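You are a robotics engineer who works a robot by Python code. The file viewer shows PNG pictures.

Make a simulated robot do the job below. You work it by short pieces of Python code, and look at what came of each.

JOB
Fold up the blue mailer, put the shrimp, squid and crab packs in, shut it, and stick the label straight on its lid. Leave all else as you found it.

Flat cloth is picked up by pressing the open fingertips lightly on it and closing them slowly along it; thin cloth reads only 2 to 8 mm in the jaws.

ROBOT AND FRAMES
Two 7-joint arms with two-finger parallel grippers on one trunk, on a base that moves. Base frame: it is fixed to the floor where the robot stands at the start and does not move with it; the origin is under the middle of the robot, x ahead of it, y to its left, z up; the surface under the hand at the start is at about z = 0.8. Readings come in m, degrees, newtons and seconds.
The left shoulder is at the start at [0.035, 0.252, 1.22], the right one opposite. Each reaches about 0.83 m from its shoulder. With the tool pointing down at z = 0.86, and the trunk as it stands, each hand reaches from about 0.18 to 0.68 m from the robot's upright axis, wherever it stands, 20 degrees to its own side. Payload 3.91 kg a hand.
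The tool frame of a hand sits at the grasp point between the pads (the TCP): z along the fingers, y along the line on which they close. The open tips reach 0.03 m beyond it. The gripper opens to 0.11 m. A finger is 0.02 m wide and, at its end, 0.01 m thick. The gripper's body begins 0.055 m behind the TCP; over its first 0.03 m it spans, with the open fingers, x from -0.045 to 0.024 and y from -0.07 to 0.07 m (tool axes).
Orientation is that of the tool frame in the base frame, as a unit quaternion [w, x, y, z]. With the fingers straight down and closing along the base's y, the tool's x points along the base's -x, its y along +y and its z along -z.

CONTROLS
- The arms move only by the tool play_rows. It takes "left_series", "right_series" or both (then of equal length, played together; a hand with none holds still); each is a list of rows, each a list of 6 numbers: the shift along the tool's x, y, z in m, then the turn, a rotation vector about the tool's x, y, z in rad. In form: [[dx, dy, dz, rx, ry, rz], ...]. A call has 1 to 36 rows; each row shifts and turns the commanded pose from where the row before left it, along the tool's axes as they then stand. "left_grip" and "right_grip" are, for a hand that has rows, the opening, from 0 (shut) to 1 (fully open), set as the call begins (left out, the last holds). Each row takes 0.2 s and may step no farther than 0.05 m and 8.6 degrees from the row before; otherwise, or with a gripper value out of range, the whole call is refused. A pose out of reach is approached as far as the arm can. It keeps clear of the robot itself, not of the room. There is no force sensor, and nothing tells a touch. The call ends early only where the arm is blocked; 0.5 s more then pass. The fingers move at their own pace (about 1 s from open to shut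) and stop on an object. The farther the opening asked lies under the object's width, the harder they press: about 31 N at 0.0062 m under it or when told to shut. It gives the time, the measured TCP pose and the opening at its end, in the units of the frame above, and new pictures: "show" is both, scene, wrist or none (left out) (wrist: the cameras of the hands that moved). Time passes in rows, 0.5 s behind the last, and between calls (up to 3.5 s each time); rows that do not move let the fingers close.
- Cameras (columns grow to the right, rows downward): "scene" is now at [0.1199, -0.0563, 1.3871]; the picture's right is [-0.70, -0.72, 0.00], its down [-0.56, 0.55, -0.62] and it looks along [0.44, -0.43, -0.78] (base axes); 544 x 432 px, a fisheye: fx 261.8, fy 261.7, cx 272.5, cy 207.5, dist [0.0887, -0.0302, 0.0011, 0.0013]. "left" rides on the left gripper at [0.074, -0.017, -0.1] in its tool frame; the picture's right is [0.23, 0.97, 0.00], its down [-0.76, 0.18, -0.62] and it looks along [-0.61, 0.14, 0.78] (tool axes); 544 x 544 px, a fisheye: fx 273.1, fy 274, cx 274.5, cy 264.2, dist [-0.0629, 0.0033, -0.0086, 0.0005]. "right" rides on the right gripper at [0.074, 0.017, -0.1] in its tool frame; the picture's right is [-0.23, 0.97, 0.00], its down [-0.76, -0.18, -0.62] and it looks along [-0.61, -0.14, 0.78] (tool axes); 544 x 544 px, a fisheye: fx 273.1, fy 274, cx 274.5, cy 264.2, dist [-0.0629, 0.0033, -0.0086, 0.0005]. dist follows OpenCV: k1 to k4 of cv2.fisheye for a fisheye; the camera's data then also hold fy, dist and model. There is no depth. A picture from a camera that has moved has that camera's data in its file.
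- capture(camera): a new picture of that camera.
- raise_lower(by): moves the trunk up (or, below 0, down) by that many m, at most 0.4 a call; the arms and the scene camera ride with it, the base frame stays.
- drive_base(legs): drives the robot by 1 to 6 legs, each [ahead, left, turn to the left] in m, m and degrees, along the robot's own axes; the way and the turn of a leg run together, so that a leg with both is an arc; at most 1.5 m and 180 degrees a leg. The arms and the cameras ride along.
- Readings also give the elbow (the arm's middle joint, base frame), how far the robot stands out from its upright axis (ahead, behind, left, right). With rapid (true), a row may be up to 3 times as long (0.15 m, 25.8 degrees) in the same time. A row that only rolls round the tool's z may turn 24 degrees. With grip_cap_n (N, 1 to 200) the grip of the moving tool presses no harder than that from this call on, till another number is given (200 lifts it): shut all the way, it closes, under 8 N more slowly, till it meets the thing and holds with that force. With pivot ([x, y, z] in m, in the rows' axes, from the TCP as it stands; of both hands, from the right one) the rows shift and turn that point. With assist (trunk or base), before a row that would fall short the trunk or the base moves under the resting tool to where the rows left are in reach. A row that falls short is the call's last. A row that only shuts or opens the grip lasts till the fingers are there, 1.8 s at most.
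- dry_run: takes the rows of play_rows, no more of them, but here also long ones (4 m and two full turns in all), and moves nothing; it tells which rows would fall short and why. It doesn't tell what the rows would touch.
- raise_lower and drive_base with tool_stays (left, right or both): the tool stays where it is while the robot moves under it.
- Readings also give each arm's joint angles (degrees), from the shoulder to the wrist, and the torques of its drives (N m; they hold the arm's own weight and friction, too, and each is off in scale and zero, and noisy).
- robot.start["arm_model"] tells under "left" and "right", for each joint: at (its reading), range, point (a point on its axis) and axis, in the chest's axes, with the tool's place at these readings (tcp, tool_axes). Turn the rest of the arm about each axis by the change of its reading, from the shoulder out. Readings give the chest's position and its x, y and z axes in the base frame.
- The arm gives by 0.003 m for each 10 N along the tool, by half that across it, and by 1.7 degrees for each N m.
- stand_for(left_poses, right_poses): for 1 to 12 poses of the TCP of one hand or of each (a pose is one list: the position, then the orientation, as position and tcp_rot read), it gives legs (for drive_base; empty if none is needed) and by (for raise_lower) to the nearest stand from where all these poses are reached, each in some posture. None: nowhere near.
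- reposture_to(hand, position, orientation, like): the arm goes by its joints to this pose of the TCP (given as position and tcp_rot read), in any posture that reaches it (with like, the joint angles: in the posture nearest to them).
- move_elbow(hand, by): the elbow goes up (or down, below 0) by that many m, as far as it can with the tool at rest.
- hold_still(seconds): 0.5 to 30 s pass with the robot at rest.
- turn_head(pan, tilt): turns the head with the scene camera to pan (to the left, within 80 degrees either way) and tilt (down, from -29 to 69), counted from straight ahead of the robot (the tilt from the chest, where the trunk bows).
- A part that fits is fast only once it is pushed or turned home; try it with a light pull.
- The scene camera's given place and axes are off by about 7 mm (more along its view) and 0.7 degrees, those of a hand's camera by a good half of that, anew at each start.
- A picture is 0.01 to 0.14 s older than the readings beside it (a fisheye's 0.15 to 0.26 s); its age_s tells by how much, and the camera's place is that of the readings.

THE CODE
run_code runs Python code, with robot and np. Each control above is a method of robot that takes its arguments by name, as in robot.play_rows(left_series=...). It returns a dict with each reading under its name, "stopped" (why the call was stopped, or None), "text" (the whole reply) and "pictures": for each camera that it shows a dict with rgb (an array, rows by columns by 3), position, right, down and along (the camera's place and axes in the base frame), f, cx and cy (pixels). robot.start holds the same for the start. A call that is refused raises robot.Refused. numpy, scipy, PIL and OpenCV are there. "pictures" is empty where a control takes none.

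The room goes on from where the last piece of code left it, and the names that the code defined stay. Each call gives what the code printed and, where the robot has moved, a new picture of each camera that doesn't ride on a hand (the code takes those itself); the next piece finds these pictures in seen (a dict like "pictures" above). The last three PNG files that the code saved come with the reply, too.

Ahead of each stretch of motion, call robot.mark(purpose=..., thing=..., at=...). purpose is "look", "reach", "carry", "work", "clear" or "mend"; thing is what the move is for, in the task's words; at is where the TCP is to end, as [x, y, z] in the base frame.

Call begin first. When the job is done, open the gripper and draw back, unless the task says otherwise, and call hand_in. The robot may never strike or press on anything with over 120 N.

Request:
begin()

```text
The code runs in /workdir/runs/start0.
clock: 0.0
left_position: [0.4986, -0.031, 0.9936]
left_tcp_rot: [0.0, 0.0, 1.0, 0.0]
left_grip_width: 0.1102
left_joint angles: [95.8, 4.1, -80.9, 75.2, 77.6, -95.2, 69.7]
left_joint torques: [20.22, -2.28, 6.74, 0.65, 0.03, 0.08, -0.11]
left_elbow: [0.3652, 0.2477, 1.1628]
right_position: [0.3092, -0.4222, 0.933]
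right_tcp_rot: [0.0, 0.0, 1.0, -0.001]
right_grip_width: 0.11
right_joint angles: [-4.3, 85.7, 3.9, 127.7, 76.3, -79.2, 38.1]
right_joint torques: [7.61, 9.09, 7.25, 0.19, -0.14, 0.11, -0.12]
right_elbow: [0.0573, -0.5821, 1.1867]
trunk travel left (down, up): [-0.474, 0.041]
robot x, y, heading: [-0.0012, -0.0031, -0.2]
stands out: [0.545, 0.28, 0.317, 0.654]
chest position: [0.0157, -0.0, 1.225]
chest axes: [[0.9591, 0.0, -0.2832], [0.0, 1.0, 0.0], [0.2832, 0.0, 0.9591]]
head pan, tilt: [-44.3, 51.6]
at 0 s; pictures: scene
```

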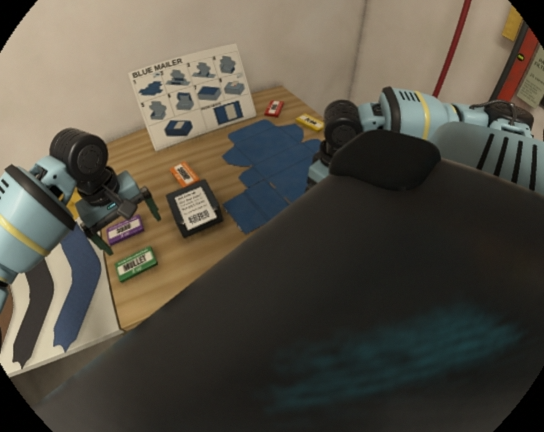

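```python
import numpy as np, cv2, json
from PIL import Image
print(robot.start.keys())
print(robot.start['text'])
print(robot.start['arm_model'])
def save(p,name,scale=2,crop=None):
    im=p['rgb'] if isinstance(p,dict) else p
    im=np.asarray(im).astype(np.uint8)
    if crop: im=im[crop[1]:crop[3],crop[0]:crop[2]]
    im=cv2.resize(im,None,fx=scale,fy=scale,interpolation=cv2.INTER_CUBIC)
    Image.fromarray(im).save(name)
P={}
for c in ['scene','left','right']:
    r=robot.capture(camera=c)
    P[c]=r['pictures'][c]
    print({k:v for k,v in P[c].items() if k!='rgb'})
    save(P[c],c+'.png',2)
```

```text
dict_keys(['stopped', 'text', 'clock', 'left_position', 'left_tcp_rot', 'left_grip_width', 'left_joint angles', 'left_joint torques', 'left_elbow', 'right_position', 'right_tcp_rot', 'right_grip_width', 'right_joint angles', 'right_joint torques', 'right_elbow', 'trunk travel left (down, up)', 'robot x, y, heading', 'stands out', 'chest position', 'chest axes', 'head pan, tilt', 'pictures', 'arm_model'])
clock: 0.0
left_position: [0.4986, -0.031, 0.9936]
left_tcp_rot: [0.0, 0.0, 1.0, 0.0]
left_grip_width: 0.1102
left_joint angles: [95.8, 4.1, -80.9, 75.2, 77.6, -95.2, 69.7]
left_joint torques: [20.22, -2.28, 6.74, 0.65, 0.03, 0.08, -0.11]
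left_elbow: [0.3652, 0.2477, 1.1628]
right_position: [0.3092, -0.4222, 0.933]
right_tcp_rot: [0.0, 0.0, 1.0, -0.001]
right_grip_width: 0.11
right_joint angles: [-4.3, 85.7, 3.9, 127.7, 76.3, -79.2, 38.1]
right_joint torques: [7.61, 9.09, 7.25, 0.19, -0.14, 0.11, -0.12]
right_elbow: [0.0573, -0.5821, 1.1867]
trunk travel left (down, up): [-0.474, 0.041]
robot x, y, heading: [-0.0012, -0.0031, -0.2]
stands out: [0.545, 0.28, 0.317, 0.654]
chest position: [0.0157, -0.0, 1.225]
chest axes: [[0.9591, 0.0, -0.2832], [0.0, 1.0, 0.0], [0.2832, 0.0, 0.9591]]
head pan, tilt: [-44.3, 51.6]
{'left': {'at': [95.83, 4.15, -80.92, 75.23, 77.6, -95.19, 69.72], 'range': [[-66.0, 170.0], [-23.0, 147.0], [-147.0, 147.0], [2.0, 144.0], [-164.0, 164.0], [-115.0, 115.0], [-172.0, 172.0]], 'point': [[0.02, 0.182, 0.0], [0.02, 0.252, 0.0], [0.1191, 0.2592, 0.0101], [0.3519, 0.2465, 0.0386], [0.4103, 0.1643, 0.0585], [0.4743, -0.0307, 0.097], [0.4899, -0.0307, 0.0443]], 'axis': [[0.0, -1.0, 0.0], [-0.1015, 0.0, 0.9948], [-0.9922, -0.0723, -0.1013], [0.1116, -0.1574, -0.9812], [-0.3062, 0.9339, -0.1846], [-0.8994, -0.3474, -0.2654], [-0.283, -0.0001, 0.9591]], 'slides': [False, False, False, False, False, False, False], 'tcp': [0.5281, -0.0307, -0.0852], 'tool_axes': [[-0.9591, -0.0008, -0.283], [-0.0008, 1.0, -0.0001], [0.283, 0.0001, -0.9591]]}, 'right': {'at': [-4.33, 85.73, 3.87, 127.69, 76.27, -79.19, 38.11], 'range': [[-66.0, 170.0], [-23.0, 147.0], [-147.0, 147.0], [2.0, 144.0], [-164.0, 164.0], [-115.0, 115.0], [-172.0, 172.0]], 'point': [[0.02, -0.182, 0.0], [0.02, -0.252, 0.0], [0.0194, -0.3516, -0.0074], [0.0481, -0.584, -0.0249], [0.1445, -0.5483, -0.023], [0.3105, -0.4217, -0.0149], [0.3261, -0.4218, -0.0676]], 'axis': [[0.0, -1.0, 0.0], [-0.9971, 0.0, 0.0755], [-0.0056, -0.9972, -0.0742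], [0.0078, -0.0742, 0.9972], [0.7948, 0.6057, 0.0389], [0.5914, -0.7872, 0.1749], [0.2831, -0.0003, -0.9591]], 'slides': [False, False, False, False, False, False, False], 'tcp': [0.3643, -0.4218, -0.1971], 'tool_axes': [[-0.9591, 0.0007, -0.2831], [0.0008, 1.0, -0.0001], [0.2831, -0.0003, -0.9591]]}}
{'position': array([ 0.1199, -0.0563,  1.3871]), 'right': array([-0.6985, -0.7156,  0.    ]), 'down': array([-0.5607,  0.5474, -0.6212]), 'along': array([ 0.4446, -0.434 , -0.7836]), 'f': 261.8, 'cx': 272.5, 'cy': 207.5, 'fy': 261.7, 'dist': array([ 0.0887, -0.0302,  0.0011,  0.0013]), 'model': 'fisheye', 'age_s': 0.19}
{'position': array([ 0.4238, -0.0489,  1.0936]), 'right': array([-2.275e-01,  9.738e-01, -5.000e-04]), 'down': array([0.7613, 0.1782, 0.6235]), 'along': array([ 0.6071,  0.1416, -0.7819]), 'f': 273.1, 'cx': 274.5, 'cy': 264.2, 'fy': 274.0, 'dist': array([-0.0629,  0.0033, -0.0086,  0.0005]), 'model': 'fisheye', 'age_s': 0.201}
{'position': array([ 0.2348, -0.4051,  1.0332]), 'right': array([ 2.278e-01,  9.737e-01, -2.000e-04]), 'down': array([ 0.761 , -0.1779,  0.6238]), 'along': array([ 0.6075, -0.1423, -0.7815]), 'f': 273.1, 'cx': 274.5, 'cy': 264.2, 'fy': 274.0, 'dist': array([-0.0629,  0.0033, -0.0086,  0.0005]), 'model': 'fisheye', 'age_s': 0.239}
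at 0 s; pictures: scene.png, left.png, right.png
```

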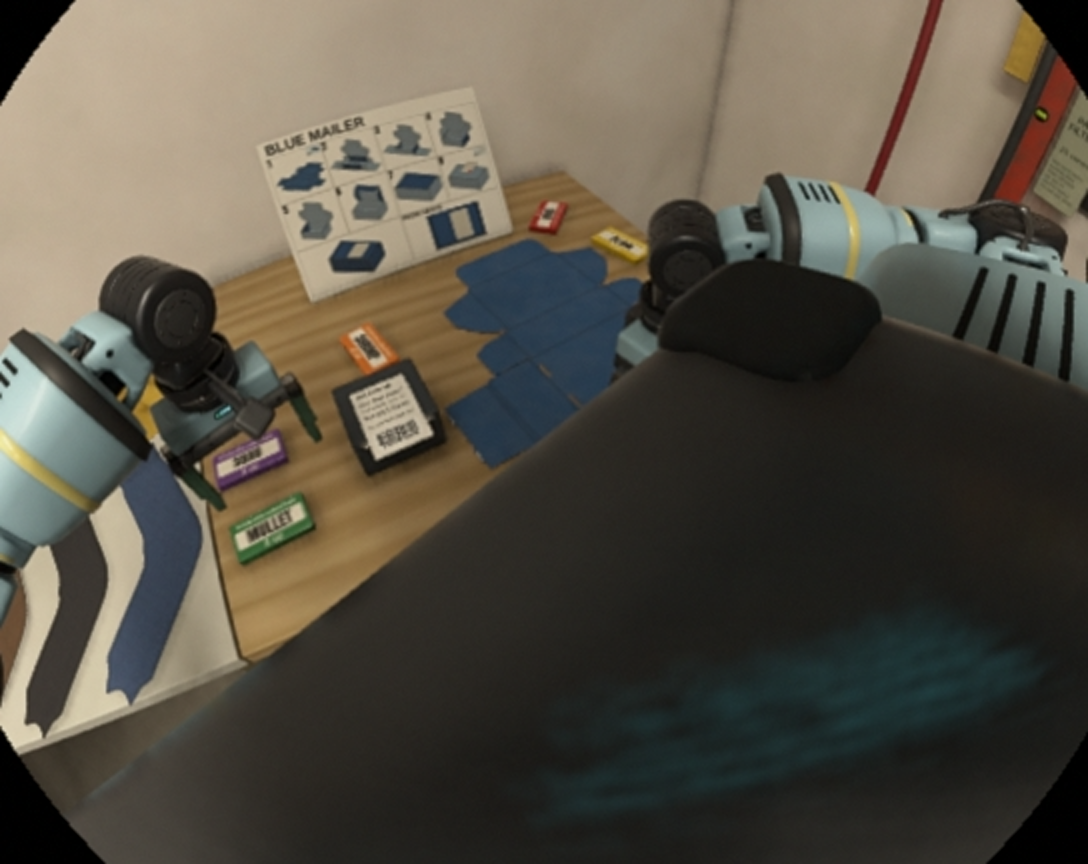

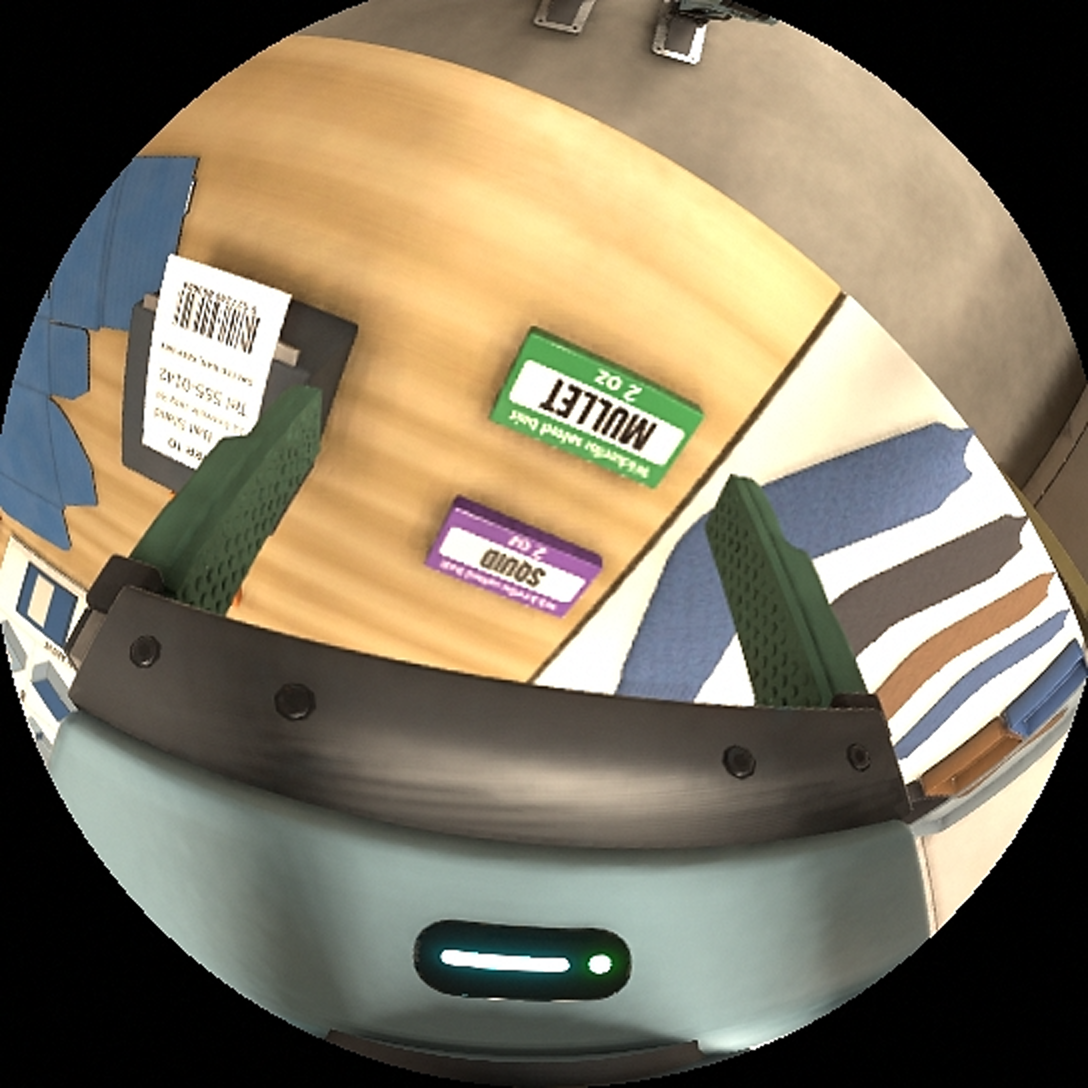

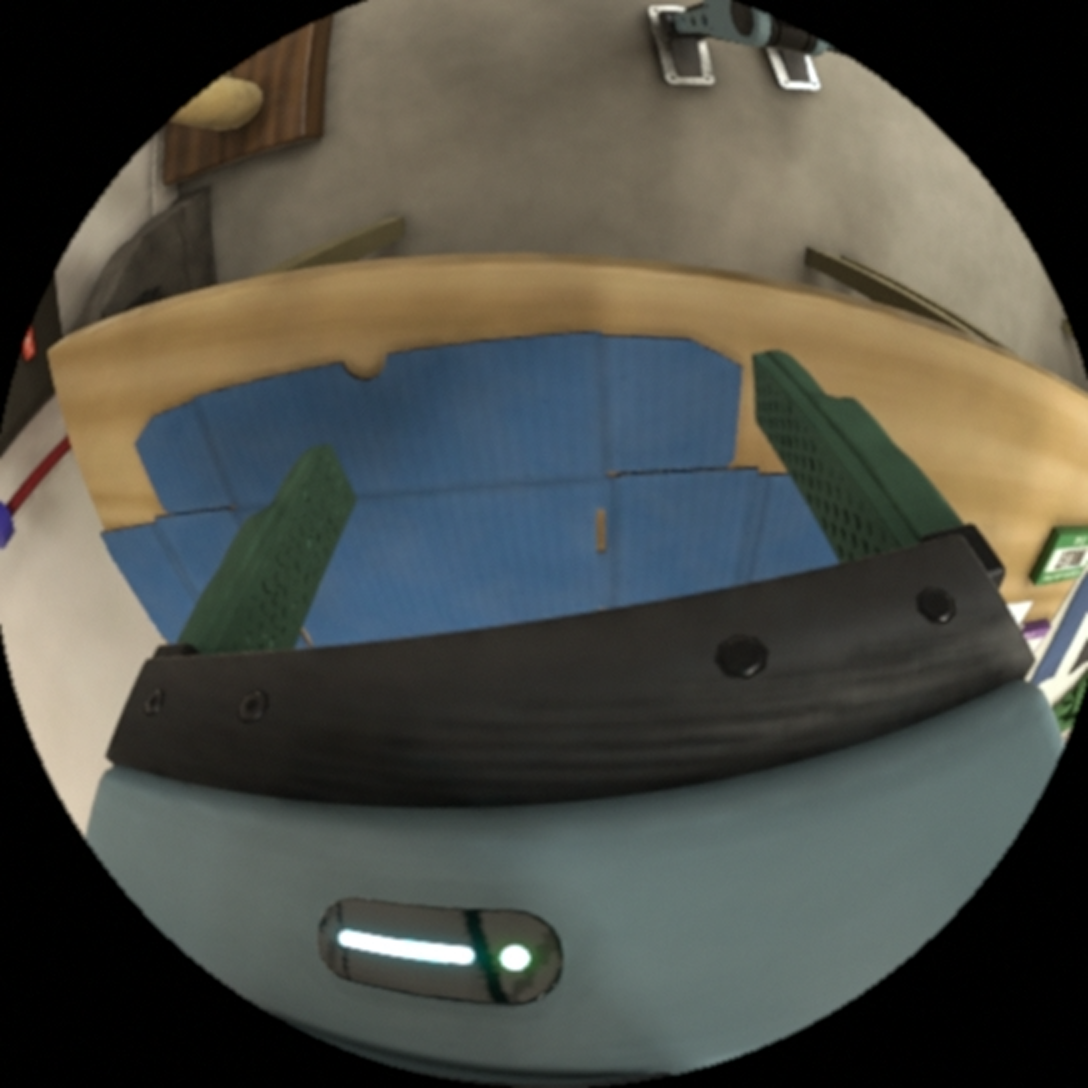

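```python
def proj(p,X):
    X=np.atleast_2d(np.asarray(X,float))-p['position']
    x=X@p['right'];y=X@p['down'];z=X@p['along']
    r=np.hypot(x,y);th=np.arctan2(r,z);k=p['dist']
    td=th*(1+k[0]*th**2+k[1]*th**4+k[2]*th**6+k[3]*th**8)
    s=td/np.maximum(r,1e-9)
    return np.stack([p['cx']+p['f']*x*s,p['cy']+p['fy']*y*s],1)
def ray(p,uv):
    uv=np.atleast_2d(np.asarray(uv,float))
    a=(uv[:,0]-p['cx'])/p['f'];b=(uv[:,1]-p['cy'])/p['fy']
    td=np.hypot(a,b);th=td.copy();k=p['dist']
    for _ in range(30):
        f=th*(1+k[0]*th**2+k[1]*th**4+k[2]*th**6+k[3]*th**8)-td
        df=1+3*k[0]*th**2+5*k[1]*th**4+7*k[2]*th**6+9*k[3]*th**8
        th=th-f/df
    s=np.sin(th)/np.maximum(td,1e-9)
    return (a*s)[:,None]*p['right']+(b*s)[:,None]*p['down']+np.cos(th)[:,None]*p['along']
def onz(p,uv,z):
    d=ray(p,uv);t=(z-p['position'][2])/d[:,2]
    return p['position']+d*t[:,None]
def tri(obs):
    A=np.zeros((3,3));b=np.zeros(3)
    for p,uv in obs:
        d=ray(p,uv)[0];M=np.eye(3)-np.outer(d,d);A+=M;b+=M@p['position']
    X=np.linalg.solve(A,b)
    return X,[np.linalg.norm(proj(p,X)[0]-np.array(uv)) for p,uv in obs]
def topview(p,z,xr,yr,res=0.001,name=None,grid=0.05):
    xs=np.arange(xr[1],xr[0],-res);ys=np.arange(yr[1],yr[0],-res)
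    Xg,Yg=np.meshgrid(xs,ys,indexing='ij')
    uv=proj(p,np.stack([Xg.ravel(),Yg.ravel(),np.full(Xg.size,z)],1)).astype(np.float32)
    im=cv2.remap(np.asarray(p['rgb']).astype(np.uint8),uv[:,0].reshape(Xg.shape),uv[:,1].reshape(Xg.shape),cv2.INTER_CUBIC)
    im=np.ascontiguousarray(im)
    if grid:
        ov=im.copy()
        for x in np.arange(np.ceil(xr[0]/grid)*grid,xr[1],grid):
            r=int(round((xr[1]-x)/res));cv2.line(ov,(0,r),(im.shape[1],r),(255,255,255),1);cv2.putText(im,'%.2f'%x,(2,r-2),0,0.4,(255,0,0),1);cv2.putText(ov,'%.2f'%x,(2,r-2),0,0.4,(255,0,0),1)
        for y in np.arange(np.ceil(yr[0]/grid)*grid,yr[1],grid):
            c=int(round((yr[1]-y)/res));cv2.line(ov,(c,0),(c,im.shape[0]),(255,255,255),1);cv2.putText(im,'%.2f'%y,(c+2,12),0,0.4,(255,0,0),1);cv2.putText(ov,'%.2f'%y,(c+2,12),0,0.4,(255,0,0),1)
        im=cv2.addWeighted(im,0.75,ov,0.25,0)
    if name: Image.fromarray(im).save(name)
    return im
save(P['scene'],'sheet.png',7,(120,35,270,160))
topview(P['scene'],0.8,(0.1,0.9),(-0.9,0.25),0.001,'top_s.png')
topview(P['right'],0.8,(0.1,0.6),(-0.9,0.0),0.001,'top_r.png')
print(tri([(P['scene'],(136,262)),(P['left'],(299,206))]))
```

```text
(array([5.34728252e-01, 6.40275287e-04, 8.50756560e-01]), [np.float64(0.5535660758489143), np.float64(1.362423131722329)])
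at 0 s; pictures: sheet.png, top_s.png, top_r.png
```

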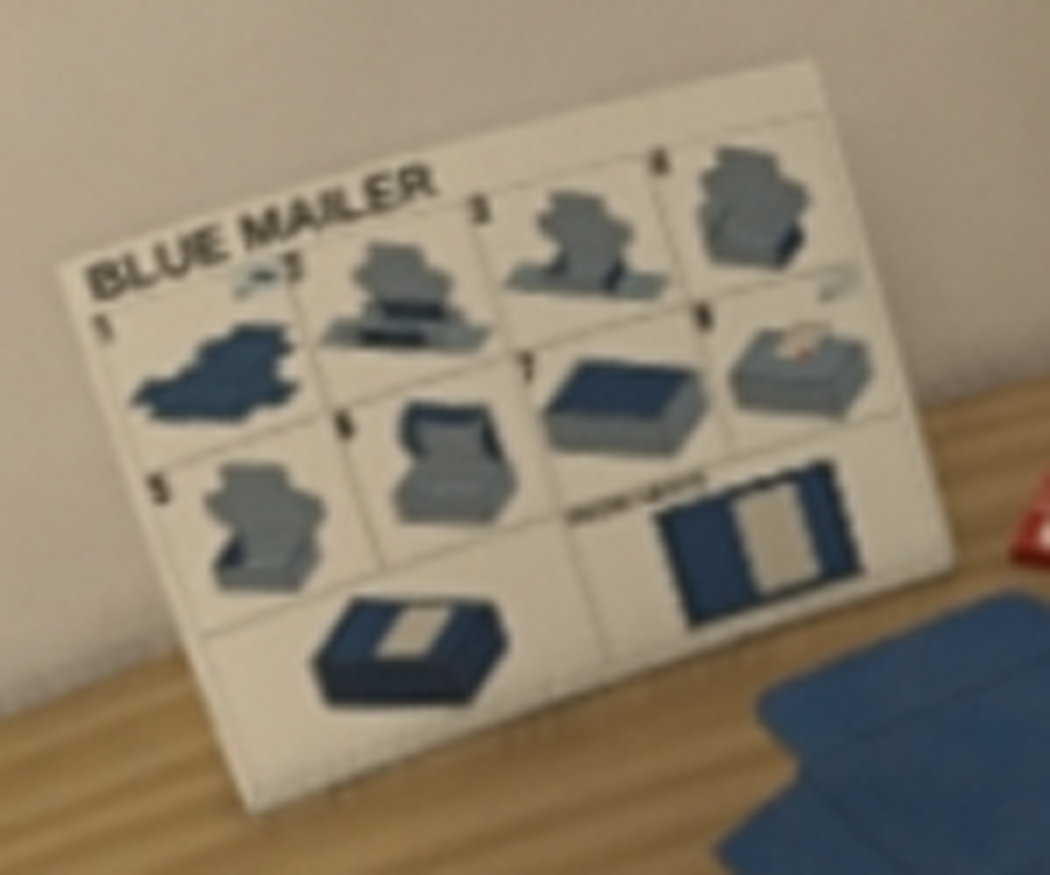

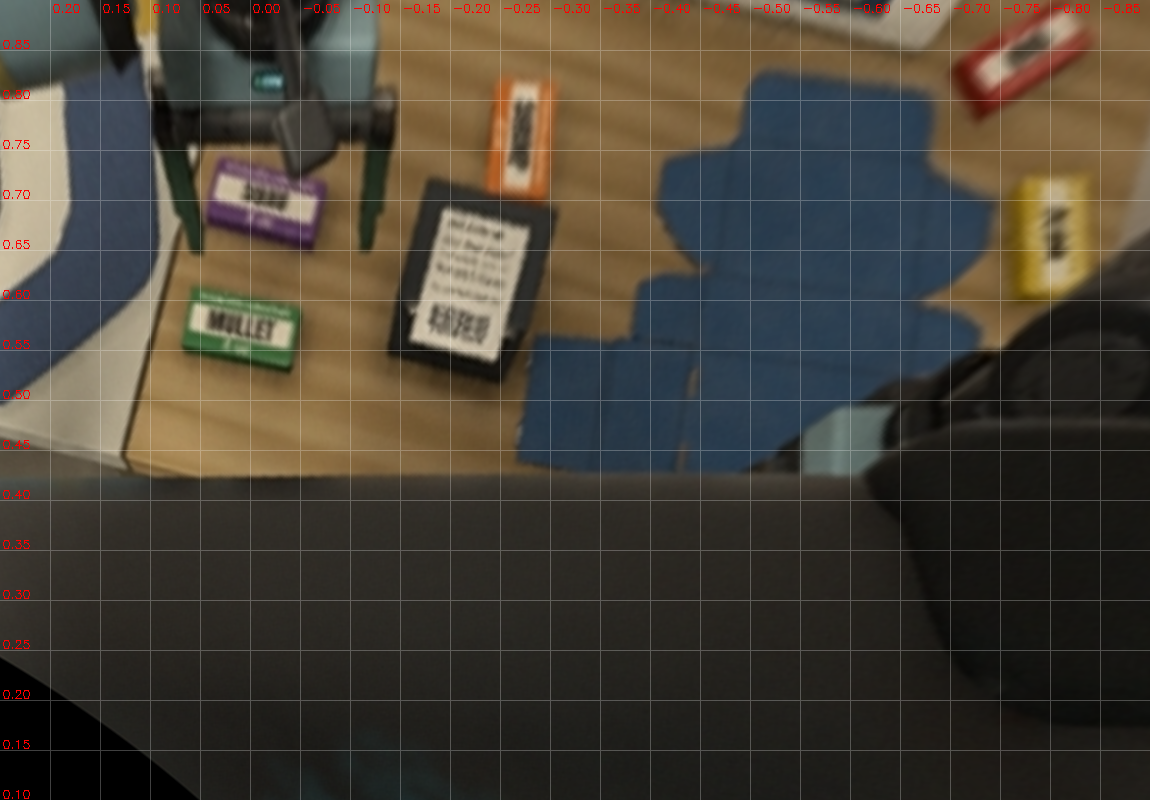

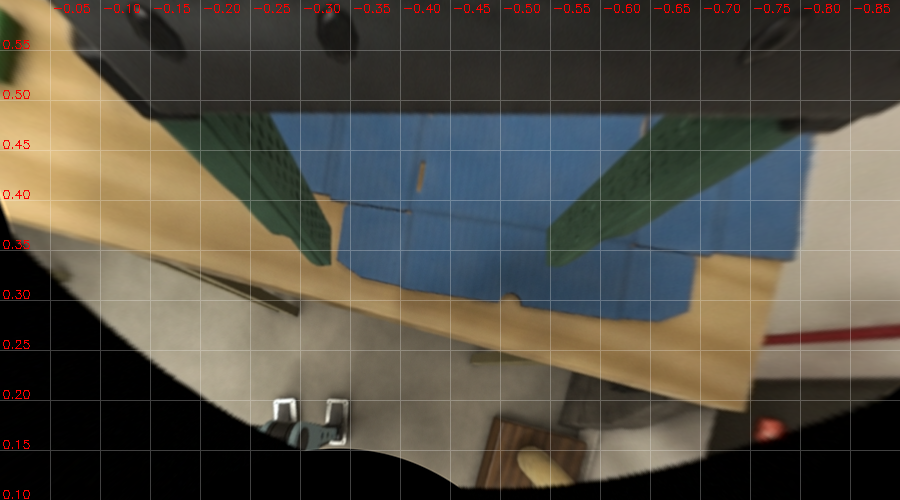

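```python
def zoom(p,name,crop,scale=6,pts=None,step=10):
    im=np.asarray(p['rgb']).astype(np.uint8)[crop[1]:crop[3],crop[0]:crop[2]]
    im=np.ascontiguousarray(cv2.resize(im,None,fx=scale,fy=scale,interpolation=cv2.INTER_CUBIC))
    for u in range(int(np.ceil(crop[0]/step)*step),crop[2],step):
        c=int((u-crop[0]+0.5)*scale);cv2.line(im,(c,0),(c,8),(255,0,0),1)
        if u%(2*step)==0: cv2.putText(im,str(u),(c-12,20),0,0.4,(255,0,0),1)
    for v in range(int(np.ceil(crop[1]/step)*step),crop[3],step):
        c=int((v-crop[1]+0.5)*scale);cv2.line(im,(0,c),(8,c),(255,0,0),1)
        if v%(2*step)==0: cv2.putText(im,str(v),(10,c+4),0,0.4,(255,0,0),1)
    if pts is not None:
        for u,v in proj(p,pts):
            cv2.circle(im,(int((u-crop[0]+0.5)*scale),int((v-crop[1]+0.5)*scale)),3,(255,0,255),-1)
    Image.fromarray(im).save(name)
    return im
zoom(P['scene'],'a.png',(150,90,340,250),6)
zoom(P['left'],'b.png',(0,60,200,290),5)
zoom(P['right'],'c.png',(250,140,450,330),5);
```

```text
at 0 s; pictures: a.png, b.png, c.png
```

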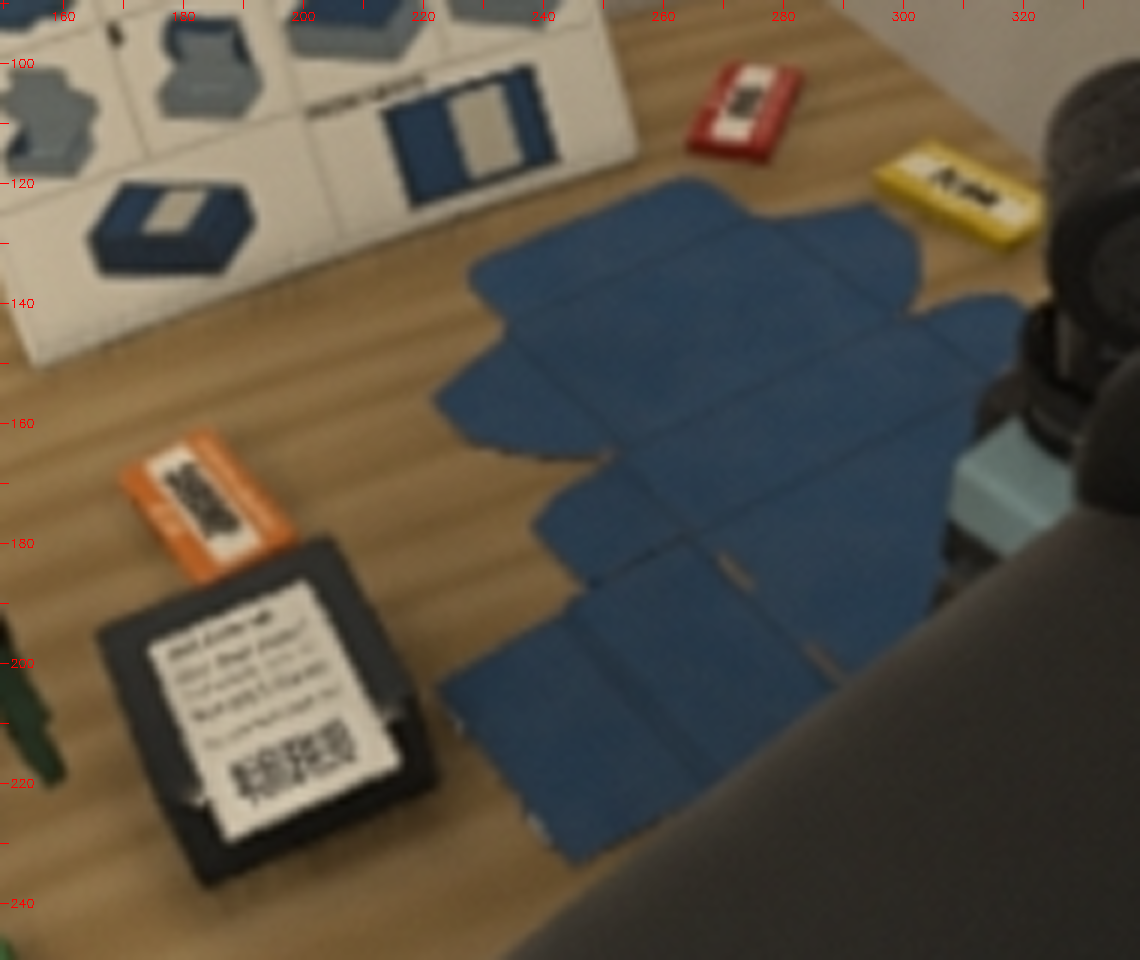

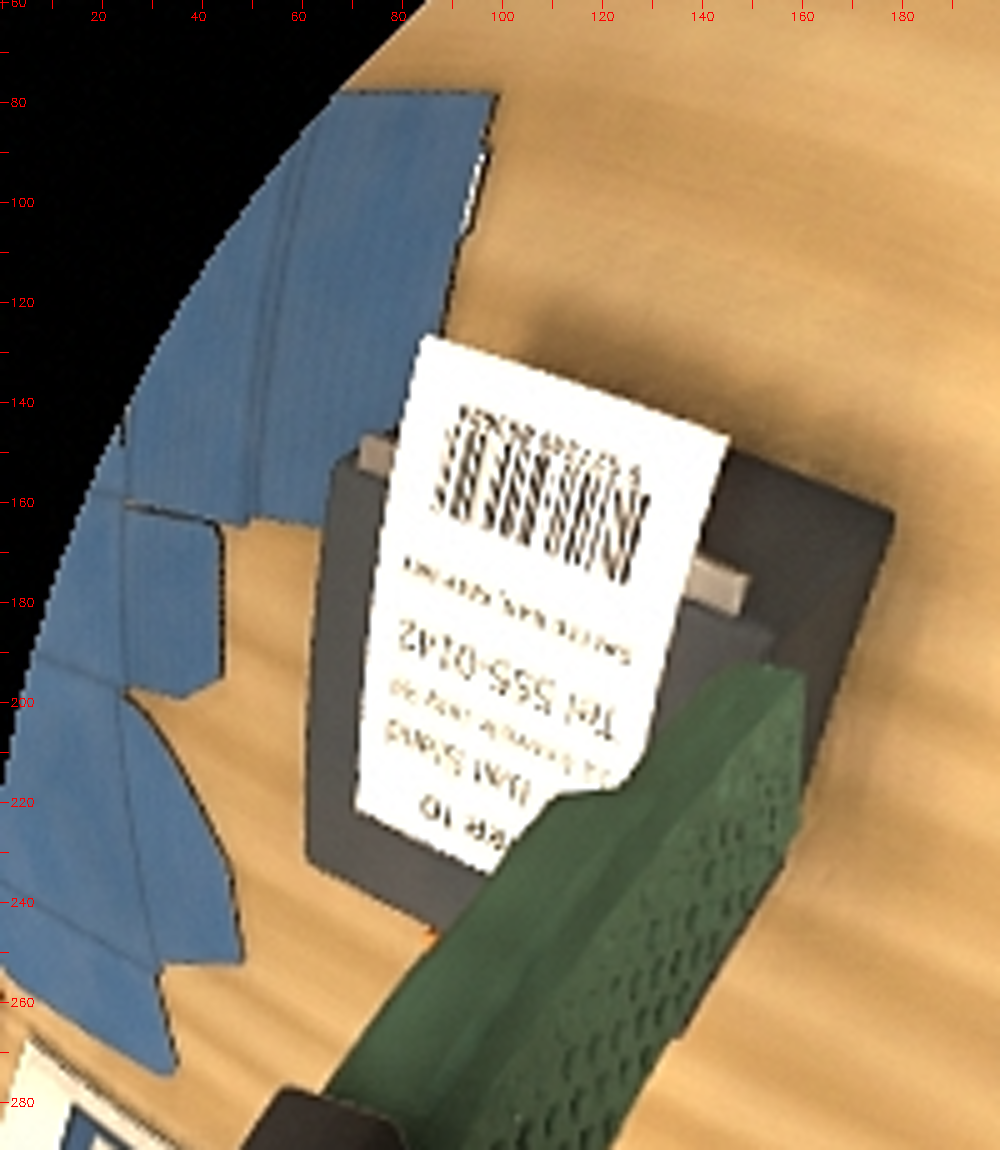

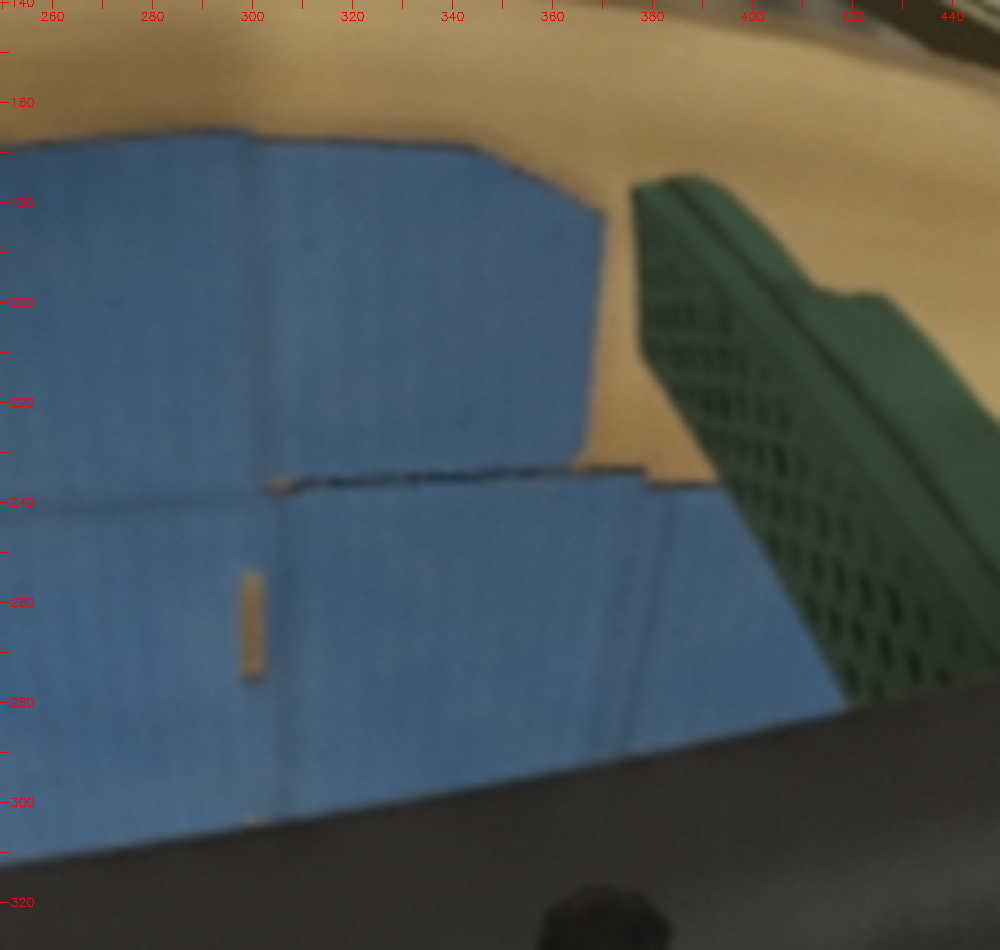

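```python
S,L,R=P['scene'],P['left'],P['right']
np.set_printoptions(precision=4,suppress=True)
print('inner near corner',tri([(S,(245.5,233)),(L,(99,78))]))
print('wing tip',tri([(S,(221.5,156)),(L,(48,252))]))
print('lid hinge l',tri([(S,(251,165)),(L,(25,197.5))]))
print('lid front l',tri([(S,(233.5,144)),(L,(32,253))]))
print('back wall l',tri([(S,(265,179)),(L,(24.5,160))]))
print('slot far end',tri([(S,(284,197)),(R,(300.3,275.5))]))
print('label near L',tri([(S,(187.5,229.5)),(L,(145.5,147))]))
print('label near R',tri([(S,(216.5,217)),(L,(84.5,126.5))]))
print('label far R',tri([(S,(200,186)),(L,(70.5,221.5))]))
z=0.83
a=topview(S,z,(0.15,0.85),(-0.85,0.15),0.001,'top_s.png')
b=topview(R,z,(0.15,0.85),(-0.85,0.15),0.001,'top_r.png')
c=topview(L,z,(0.15,0.85),(-0.85,0.15),0.001,'top_l.png')
```

```text
inner near corner (array([ 0.4235, -0.2555,  0.8244]), [np.float64(2.132704693940056), np.float64(4.794142630992123)])
wing tip (array([ 0.709 , -0.3985,  0.8204]), [np.float64(1.9228878623041257), np.float64(3.5397899603137817)])
lid hinge l (array([ 0.5985, -0.4326,  0.8261]), [np.float64(2.532463159926981), np.float64(4.769268365149397)])
lid front l (array([ 0.7304, -0.4679,  0.8175]), [np.float64(2.5472122905484516), np.float64(4.468316906154406)])
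back wall l (array([ 0.5299, -0.4267,  0.8203]), [np.float64(1.841531817110633), np.float64(3.5283016282518296)])
slot far end (array([ 0.4483, -0.4263,  0.8009]), [np.float64(2.8707341392805708), np.float64(7.375965195659792)])
label near L (array([ 0.4865, -0.1409,  0.8969]), [np.float64(0.9260059461813849), np.float64(2.6742319216626065)])
label near R (array([ 0.4696, -0.2129,  0.8929]), [np.float64(1.172324901601113), np.float64(3.1105580229226297)])
label far R (array([ 0.5745, -0.2395,  0.8979]), [np.float64(1.806475269804336), np.float64(4.33517381541431)])
at 0 s; pictures: top_s.png, top_r.png, top_l.png
```

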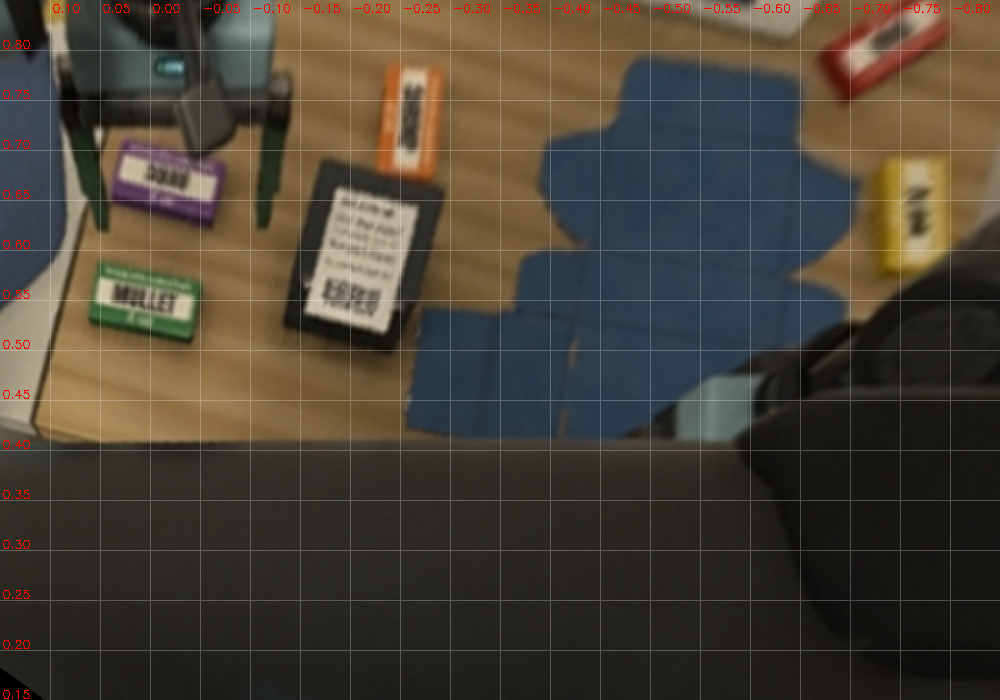

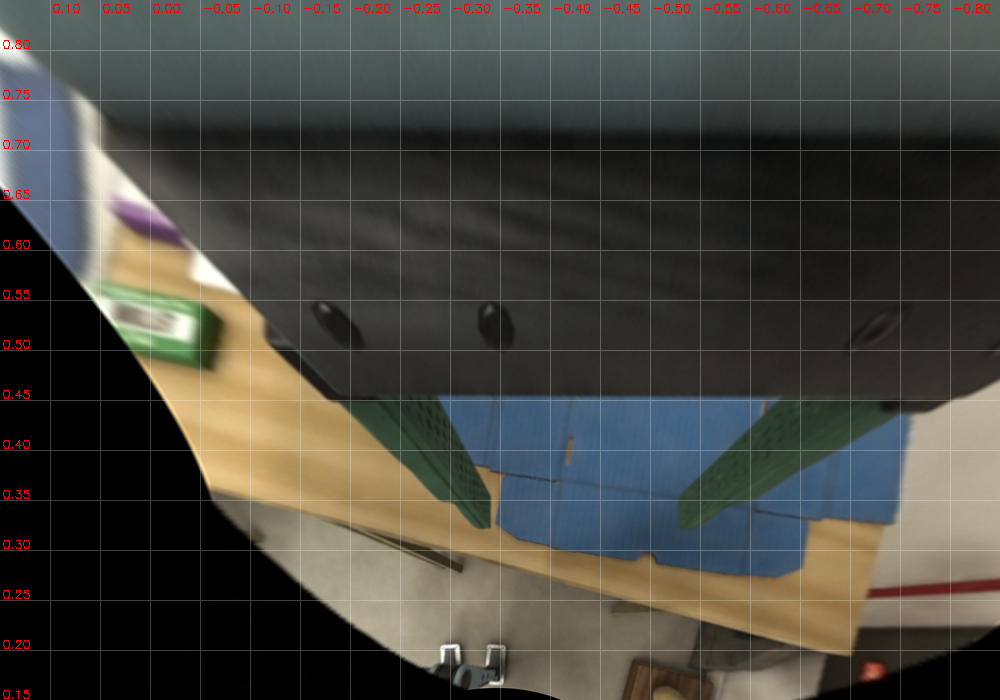

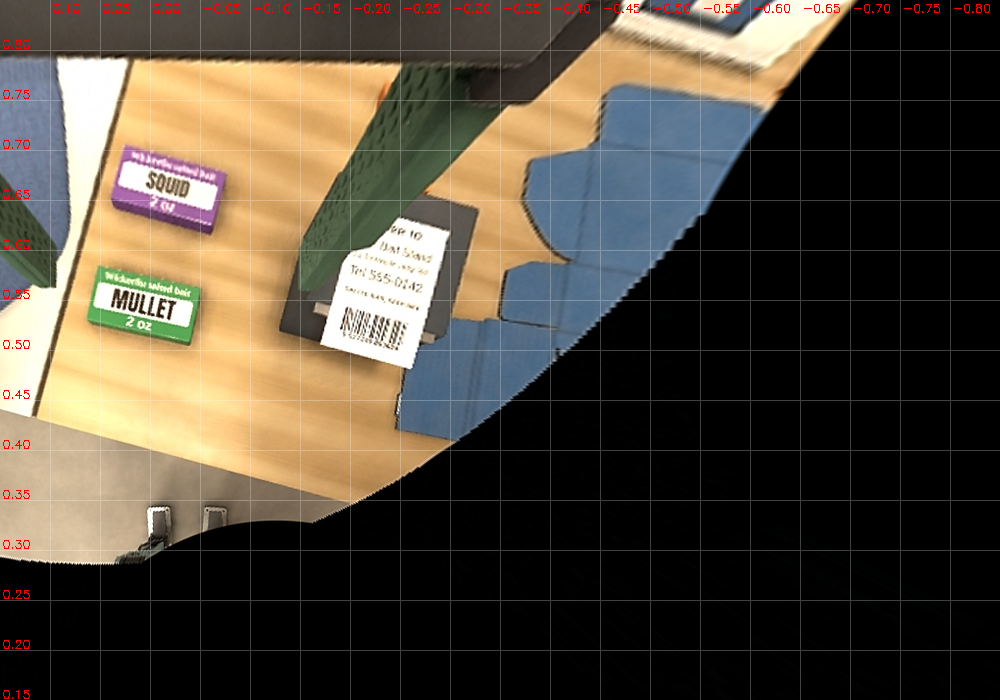

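```python
topview(R,0.0,(-0.6,1.0),(-2.0,0.6),0.0025,'fl_r.png',grid=0.2)
topview(L,0.0,(-0.6,1.0),(-1.4,1.2),0.0025,'fl_l.png',grid=0.2)
print(tri([(L,(339,18)),(R,(397,33))]),tri([(L,(281,8)),(R,(343,30))]))
zoom(R,'c.png',(0,0,440,190),2.5);
```

```text
(array([0.0401, 0.111 , 0.0359]), [np.float64(0.3806000724615549), np.float64(0.33282699594810716)]) (array([ 0.0425, -0.1064,  0.0038]), [np.float64(2.42917411601313), np.float64(2.364569135763497)])
at 0 s; pictures: fl_r.png, fl_l.png, c.png
```

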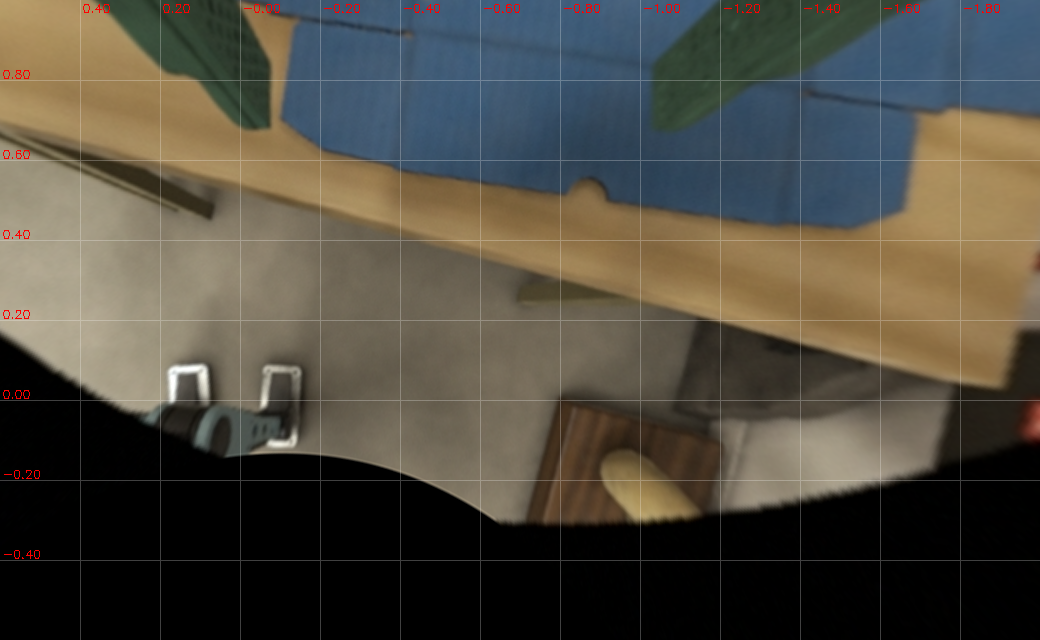

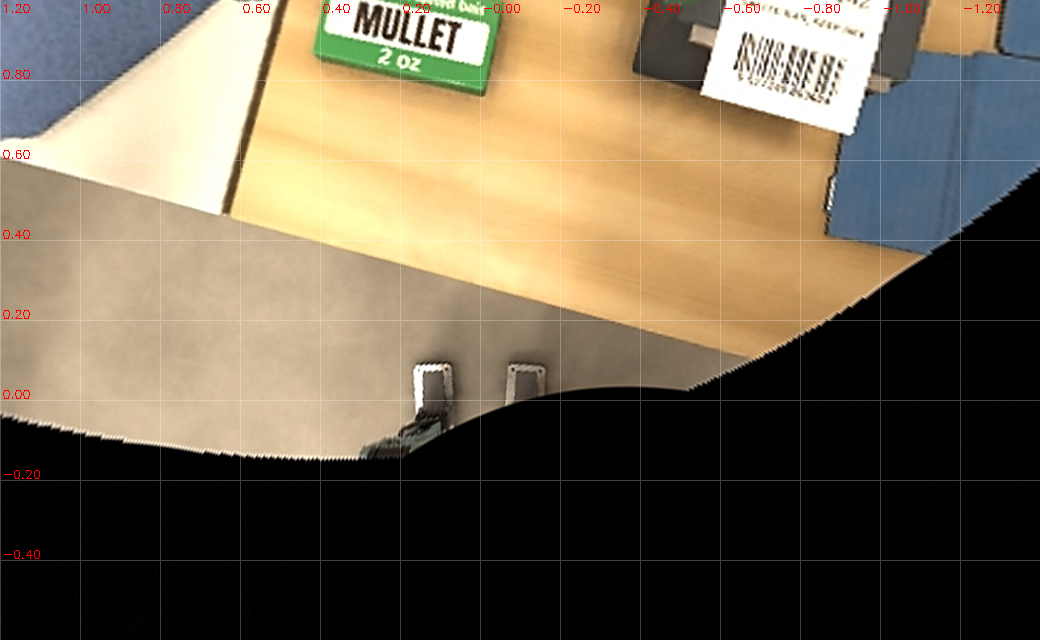

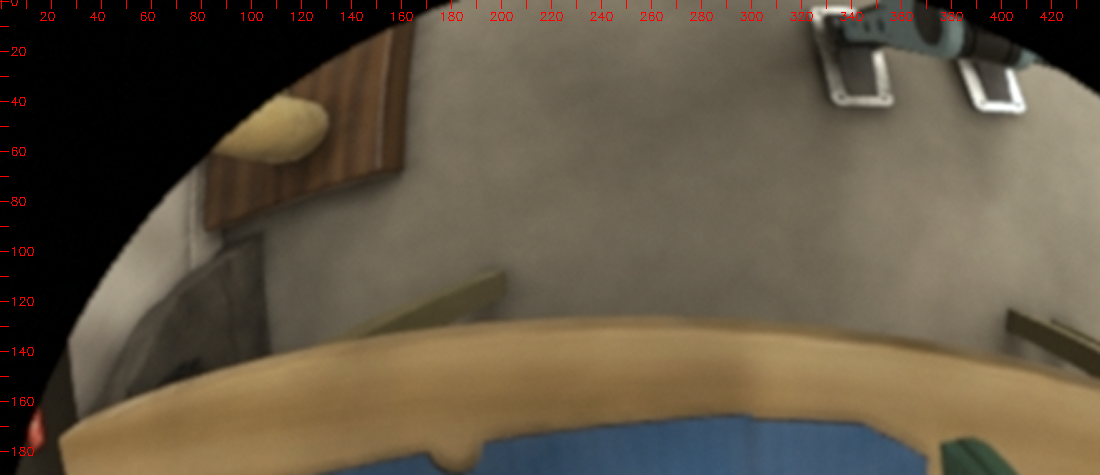

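```python
for z in (0.81,0.82,0.83):
    pr=onz(R,[(303,238),(117,254),(300,165.5),(378,233),(300.3,275.5),(300.3,254)],z)
    pl=onz(L,[(99,78),(24.5,160),(25,197.5),(32,253)],z)
    d=pr[0]-pr[1]
    print(z,'\n',pr,np.linalg.norm(d),np.degrees(np.arctan2(-d[0],d[1])),'\n',pl)
print(onz(R,[(25,175),(300,129),(544,197)],0.82))
print(onz(L,[(160,18),(422,147)],0.82))
```

```text
0.81 
 [[ 0.3828 -0.4111  0.81  ]
 [ 0.3514 -0.6223  0.81  ]
 [ 0.3092 -0.4003  0.81  ]
 [ 0.3929 -0.334   0.81  ]
 [ 0.4299 -0.422   0.81  ]
 [ 0.4014 -0.4171  0.81  ]] 0.21345483867917225 -8.471991950414353 
 [[ 0.4207 -0.2603  0.81  ]
 [ 0.5287 -0.4336  0.81  ]
 [ 0.5997 -0.4453  0.81  ]
 [ 0.7254 -0.4689  0.81  ]]
0.82 
 [[ 0.3762 -0.4109  0.82  ]
 [ 0.3461 -0.6125  0.82  ]
 [ 0.3058 -0.4005  0.82  ]
 [ 0.3858 -0.3371  0.82  ]
 [ 0.4212 -0.4213  0.82  ]
 [ 0.3939 -0.4166  0.82  ]] 0.20389144984946034 -8.471991950414374 
 [[ 0.4208 -0.2528  0.82  ]
 [ 0.525  -0.42    0.82  ]
 [ 0.5935 -0.4314  0.82  ]
 [ 0.7148 -0.4541  0.82  ]]
0.83 
 [[ 0.3695 -0.4106  0.83  ]
 [ 0.3409 -0.6028  0.83  ]
 [ 0.3025 -0.4007  0.83  ]
 [ 0.3787 -0.3403  0.83  ]
 [ 0.4124 -0.4205  0.83  ]
 [ 0.3865 -0.416   0.83  ]] 0.19432806101974834 -8.471991950414369 
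 [[ 0.4209 -0.2454  0.83  ]
 [ 0.5213 -0.4065  0.83  ]
 [ 0.5873 -0.4174  0.83  ]
 [ 0.7042 -0.4393  0.83  ]]
[[ 0.1955 -0.7095  0.82  ]
 [ 0.2751 -0.3943  0.82  ]
 [ 0.3687 -0.0379  0.82  ]]
[[ 0.349  -0.1873  0.82  ]
 [ 0.435   0.1238  0.82  ]]
at 0 s; pictures: none, as the robot has not moved
```

```python
from scipy.spatial.transform import Rotation as Rot, Slerp
R0=np.array([[-1,0,0],[0,1,0],[0,0,-1.]])
def rx(a): return Rot.from_euler('x',a,degrees=True).as_matrix()
def ry(a): return Rot.from_euler('y',a,degrees=True).as_matrix()
def rz(a): return Rot.from_euler('z',a,degrees=True).as_matrix()
def q2R(q): return Rot.from_quat([q[1],q[2],q[3],q[0]]).as_matrix()
def R2q(R):
    q=Rot.from_matrix(R).as_quat();return [q[3],q[0],q[1],q[2]]
CMD={};LAST={'r':robot.start}
def meas(h,r=None):
    r=r or LAST['r'];return np.array(r[h+'_position'],float),q2R(r[h+'_tcp_rot'])
def sync(hs=('left','right')):
    for h in hs: CMD[h]=meas(h)
sync()
def ang(Ra,Rb): return np.degrees(np.linalg.norm(Rot.from_matrix(Ra.T@Rb).as_rotvec()))
def seg(a,b,step=0.04,dang=8.0,n=None):
    if n is None: n=max(1,int(np.ceil(max(np.linalg.norm(b[0]-a[0])/step,ang(a[1],b[1])/dang)-1e-9)))
    rv=Rot.from_matrix(a[1].T@b[1]).as_rotvec()
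    return [(a[0]+(b[0]-a[0])*t,a[1]@Rot.from_rotvec(rv*t).as_matrix()) for t in np.arange(1,n+1)/n]
def rows_of(start,poses):
    out=[];p,R=start
    for q,Q in poses:
        out.append([float(v) for v in list(R.T@(q-p))+list(Rot.from_matrix(R.T@Q).as_rotvec())]);p,R=q,Q
    return out
def mkargs(left,right):
    n=max(len(left or []),len(right or []));kw={};full={}
    for h,ps in (('left',left),('right',right)):
        if ps:
            ps=list(ps)+[ps[-1]]*(n-len(ps));full[h]=ps;kw[h+'_series']=rows_of(CMD[h],ps)
    return kw,full
def dry(left=None,right=None):
    kw,_=mkargs(left,right);r=robot.dry_run(**kw);print(r['text']);return r
def report(r):
    print('t',r['clock'],'stopped:',r['stopped'])
    for h in ('left','right'):
        p,R=meas(h,r);print(h,p,'err mm',((p-CMD[h][0])*1000).round(1),'deg',round(ang(R,CMD[h][1]),2),'grip',r[h+'_grip_width'],'j',r[h+'_joint angles'])
def play(left=None,right=None,lg=None,rg=None,quiet=False,**k):
    kw,full=mkargs(left,right)
    if lg is not None: kw['left_grip']=lg
    if rg is not None: kw['right_grip']=rg
    r=robot.play_rows(**kw,**k);LAST['r']=r
    for h in full: CMD[h]=full[h][-1]
    if not quiet or r['stopped']: report(r)
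    if r['stopped']: print(r['text'])
    return r
ALL=[]
def cap(c):
    r=robot.capture(camera=c);p=r['pictures'][c];p['cam']=c;p['rd']={k:v for k,v in LAST['r'].items() if k!='pictures'};ALL.append(p);return p
Lp=seg(CMD['left'],(np.array([0.45,0.22,1.0]),rz(-90)@R0),n=12)
Rp=seg(CMD['right'],(np.array([0.45,-0.22,1.0]),rz(90)@R0),n=12)
dry(Lp,Rp)
```

```text
every row is in reach
at 0 s; pictures: scene
```

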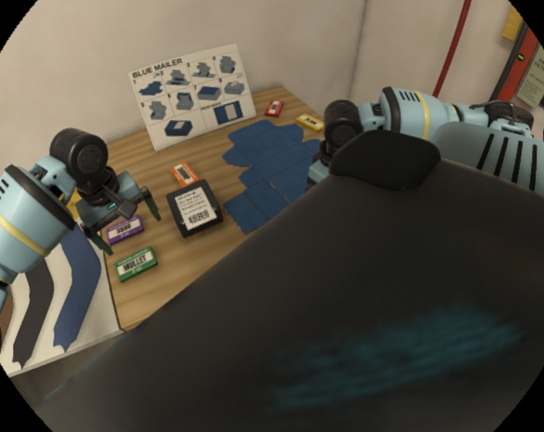

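```python
for c in P: P[c]['cam']=c;P[c]['rd']={k:v for k,v in robot.start.items() if k!='pictures'};ALL.append(P[c])
robot.mark(purpose='reach',thing='blue mailer',at=[0.39,-0.74,1.0])
r=play(Lp,Rp)
P1={c:cap(c) for c in ('left','right','scene')}
r=robot.drive_base(legs=[[0.014,-0.46,-8.3]]);LAST['r']=r;sync();print(r['text'])
robot.mark(purpose='look',thing='blue mailer',at=[float(v) for v in r['right_position']])
r=robot.turn_head(pan=0,tilt=40);LAST['r']=r;print(r['text'])
P2={c:cap(c) for c in ('left','right','scene')}
for c in P2: save(P2[c],c+'.png',2)
```

```text
t 3.1 stopped: None
left [0.4499 0.219  0.9991] err mm [-0.1 -1.  -0.9] deg 0.11 grip 0.1102 j [95.4, 47.2, -82.2, 109.7, 83.0, -92.4, -28.1]
right [ 0.4503 -0.22    0.9999] err mm [ 0.3  0.  -0.1] deg 0.52 grip 0.11 j [-47.6, 141.1, 49.5, 109.2, 103.8, -62.4, -30.7]
clock: 7.7
left_position: [0.4556, -0.3072, 1.0003]
left_tcp_rot: [0.001, 0.756, 0.654, 0.002]
left_grip_width: 0.1102
left_joint angles: [95.4, 47.2, -82.2, 109.8, 83.0, -92.4, -27.9]
left_joint torques: [16.27, 0.65, 7.26, 0.2, 0.06, 0.1, -0.12]
left_elbow: [0.3223, -0.0286, 1.1804]
right_position: [0.3933, -0.7412, 1.0004]
right_tcp_rot: [0.0, -0.654, 0.756, 0.004]
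right_grip_width: 0.11
right_joint angles: [-47.5, 141.0, 49.5, 109.2, 103.8, -62.4, -30.6]
right_joint torques: [19.91, 1.54, 7.37, -3.55, -0.18, 0.13, -0.12]
right_elbow: [0.2002, -0.9402, 1.3275]
trunk travel left (down, up): [-0.476, 0.038]
robot x, y, heading: [-0.0205, -0.4531, -8.5]
stands out: [0.52, 0.28, 0.545, 0.522]
chest position: [-0.005, -0.4613, 1.2274]
chest axes: [[0.9509, -0.1399, -0.276], [0.1454, 0.9894, -0.0003], [0.2731, -0.0399, 0.9612]]
head pan, tilt: [-44.3, 51.6]
clock: 9.3
left_position: [0.4556, -0.3077, 1.0003]
left_tcp_rot: [0.001, 0.756, 0.654, 0.002]
left_grip_width: 0.1102
left_joint angles: [95.4, 47.2, -82.2, 109.8, 83.0, -92.4, -27.9]
left_joint torques: [16.66, 0.0, 6.95, 0.14, 0.01, 0.1, -0.1]
left_elbow: [0.3223, -0.0286, 1.1804]
right_position: [0.3933, -0.7417, 1.0003]
right_tcp_rot: [0.0, -0.654, 0.756, 0.004]
right_grip_width: 0.11
right_joint angles: [-47.5, 141.1, 49.5, 109.2, 103.8, -62.4, -30.6]
right_joint torques: [19.66, 0.76, 7.63, -3.81, -0.17, 0.14, -0.15]
right_elbow: [0.2002, -0.9402, 1.3275]
trunk travel left (down, up): [-0.476, 0.038]
robot x, y, heading: [-0.0205, -0.4533, -8.5]
stands out: [0.52, 0.28, 0.545, 0.522]
chest position: [-0.005, -0.4618, 1.2274]
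chest axes: [[0.9509, -0.1398, -0.276], [0.1455, 0.9894, 0.0], [0.2731, -0.0402, 0.9611]]
head pan, tilt: [-0.1, 40.0]
at 9 s; pictures: scene, left.png, right.png, scene.png
```

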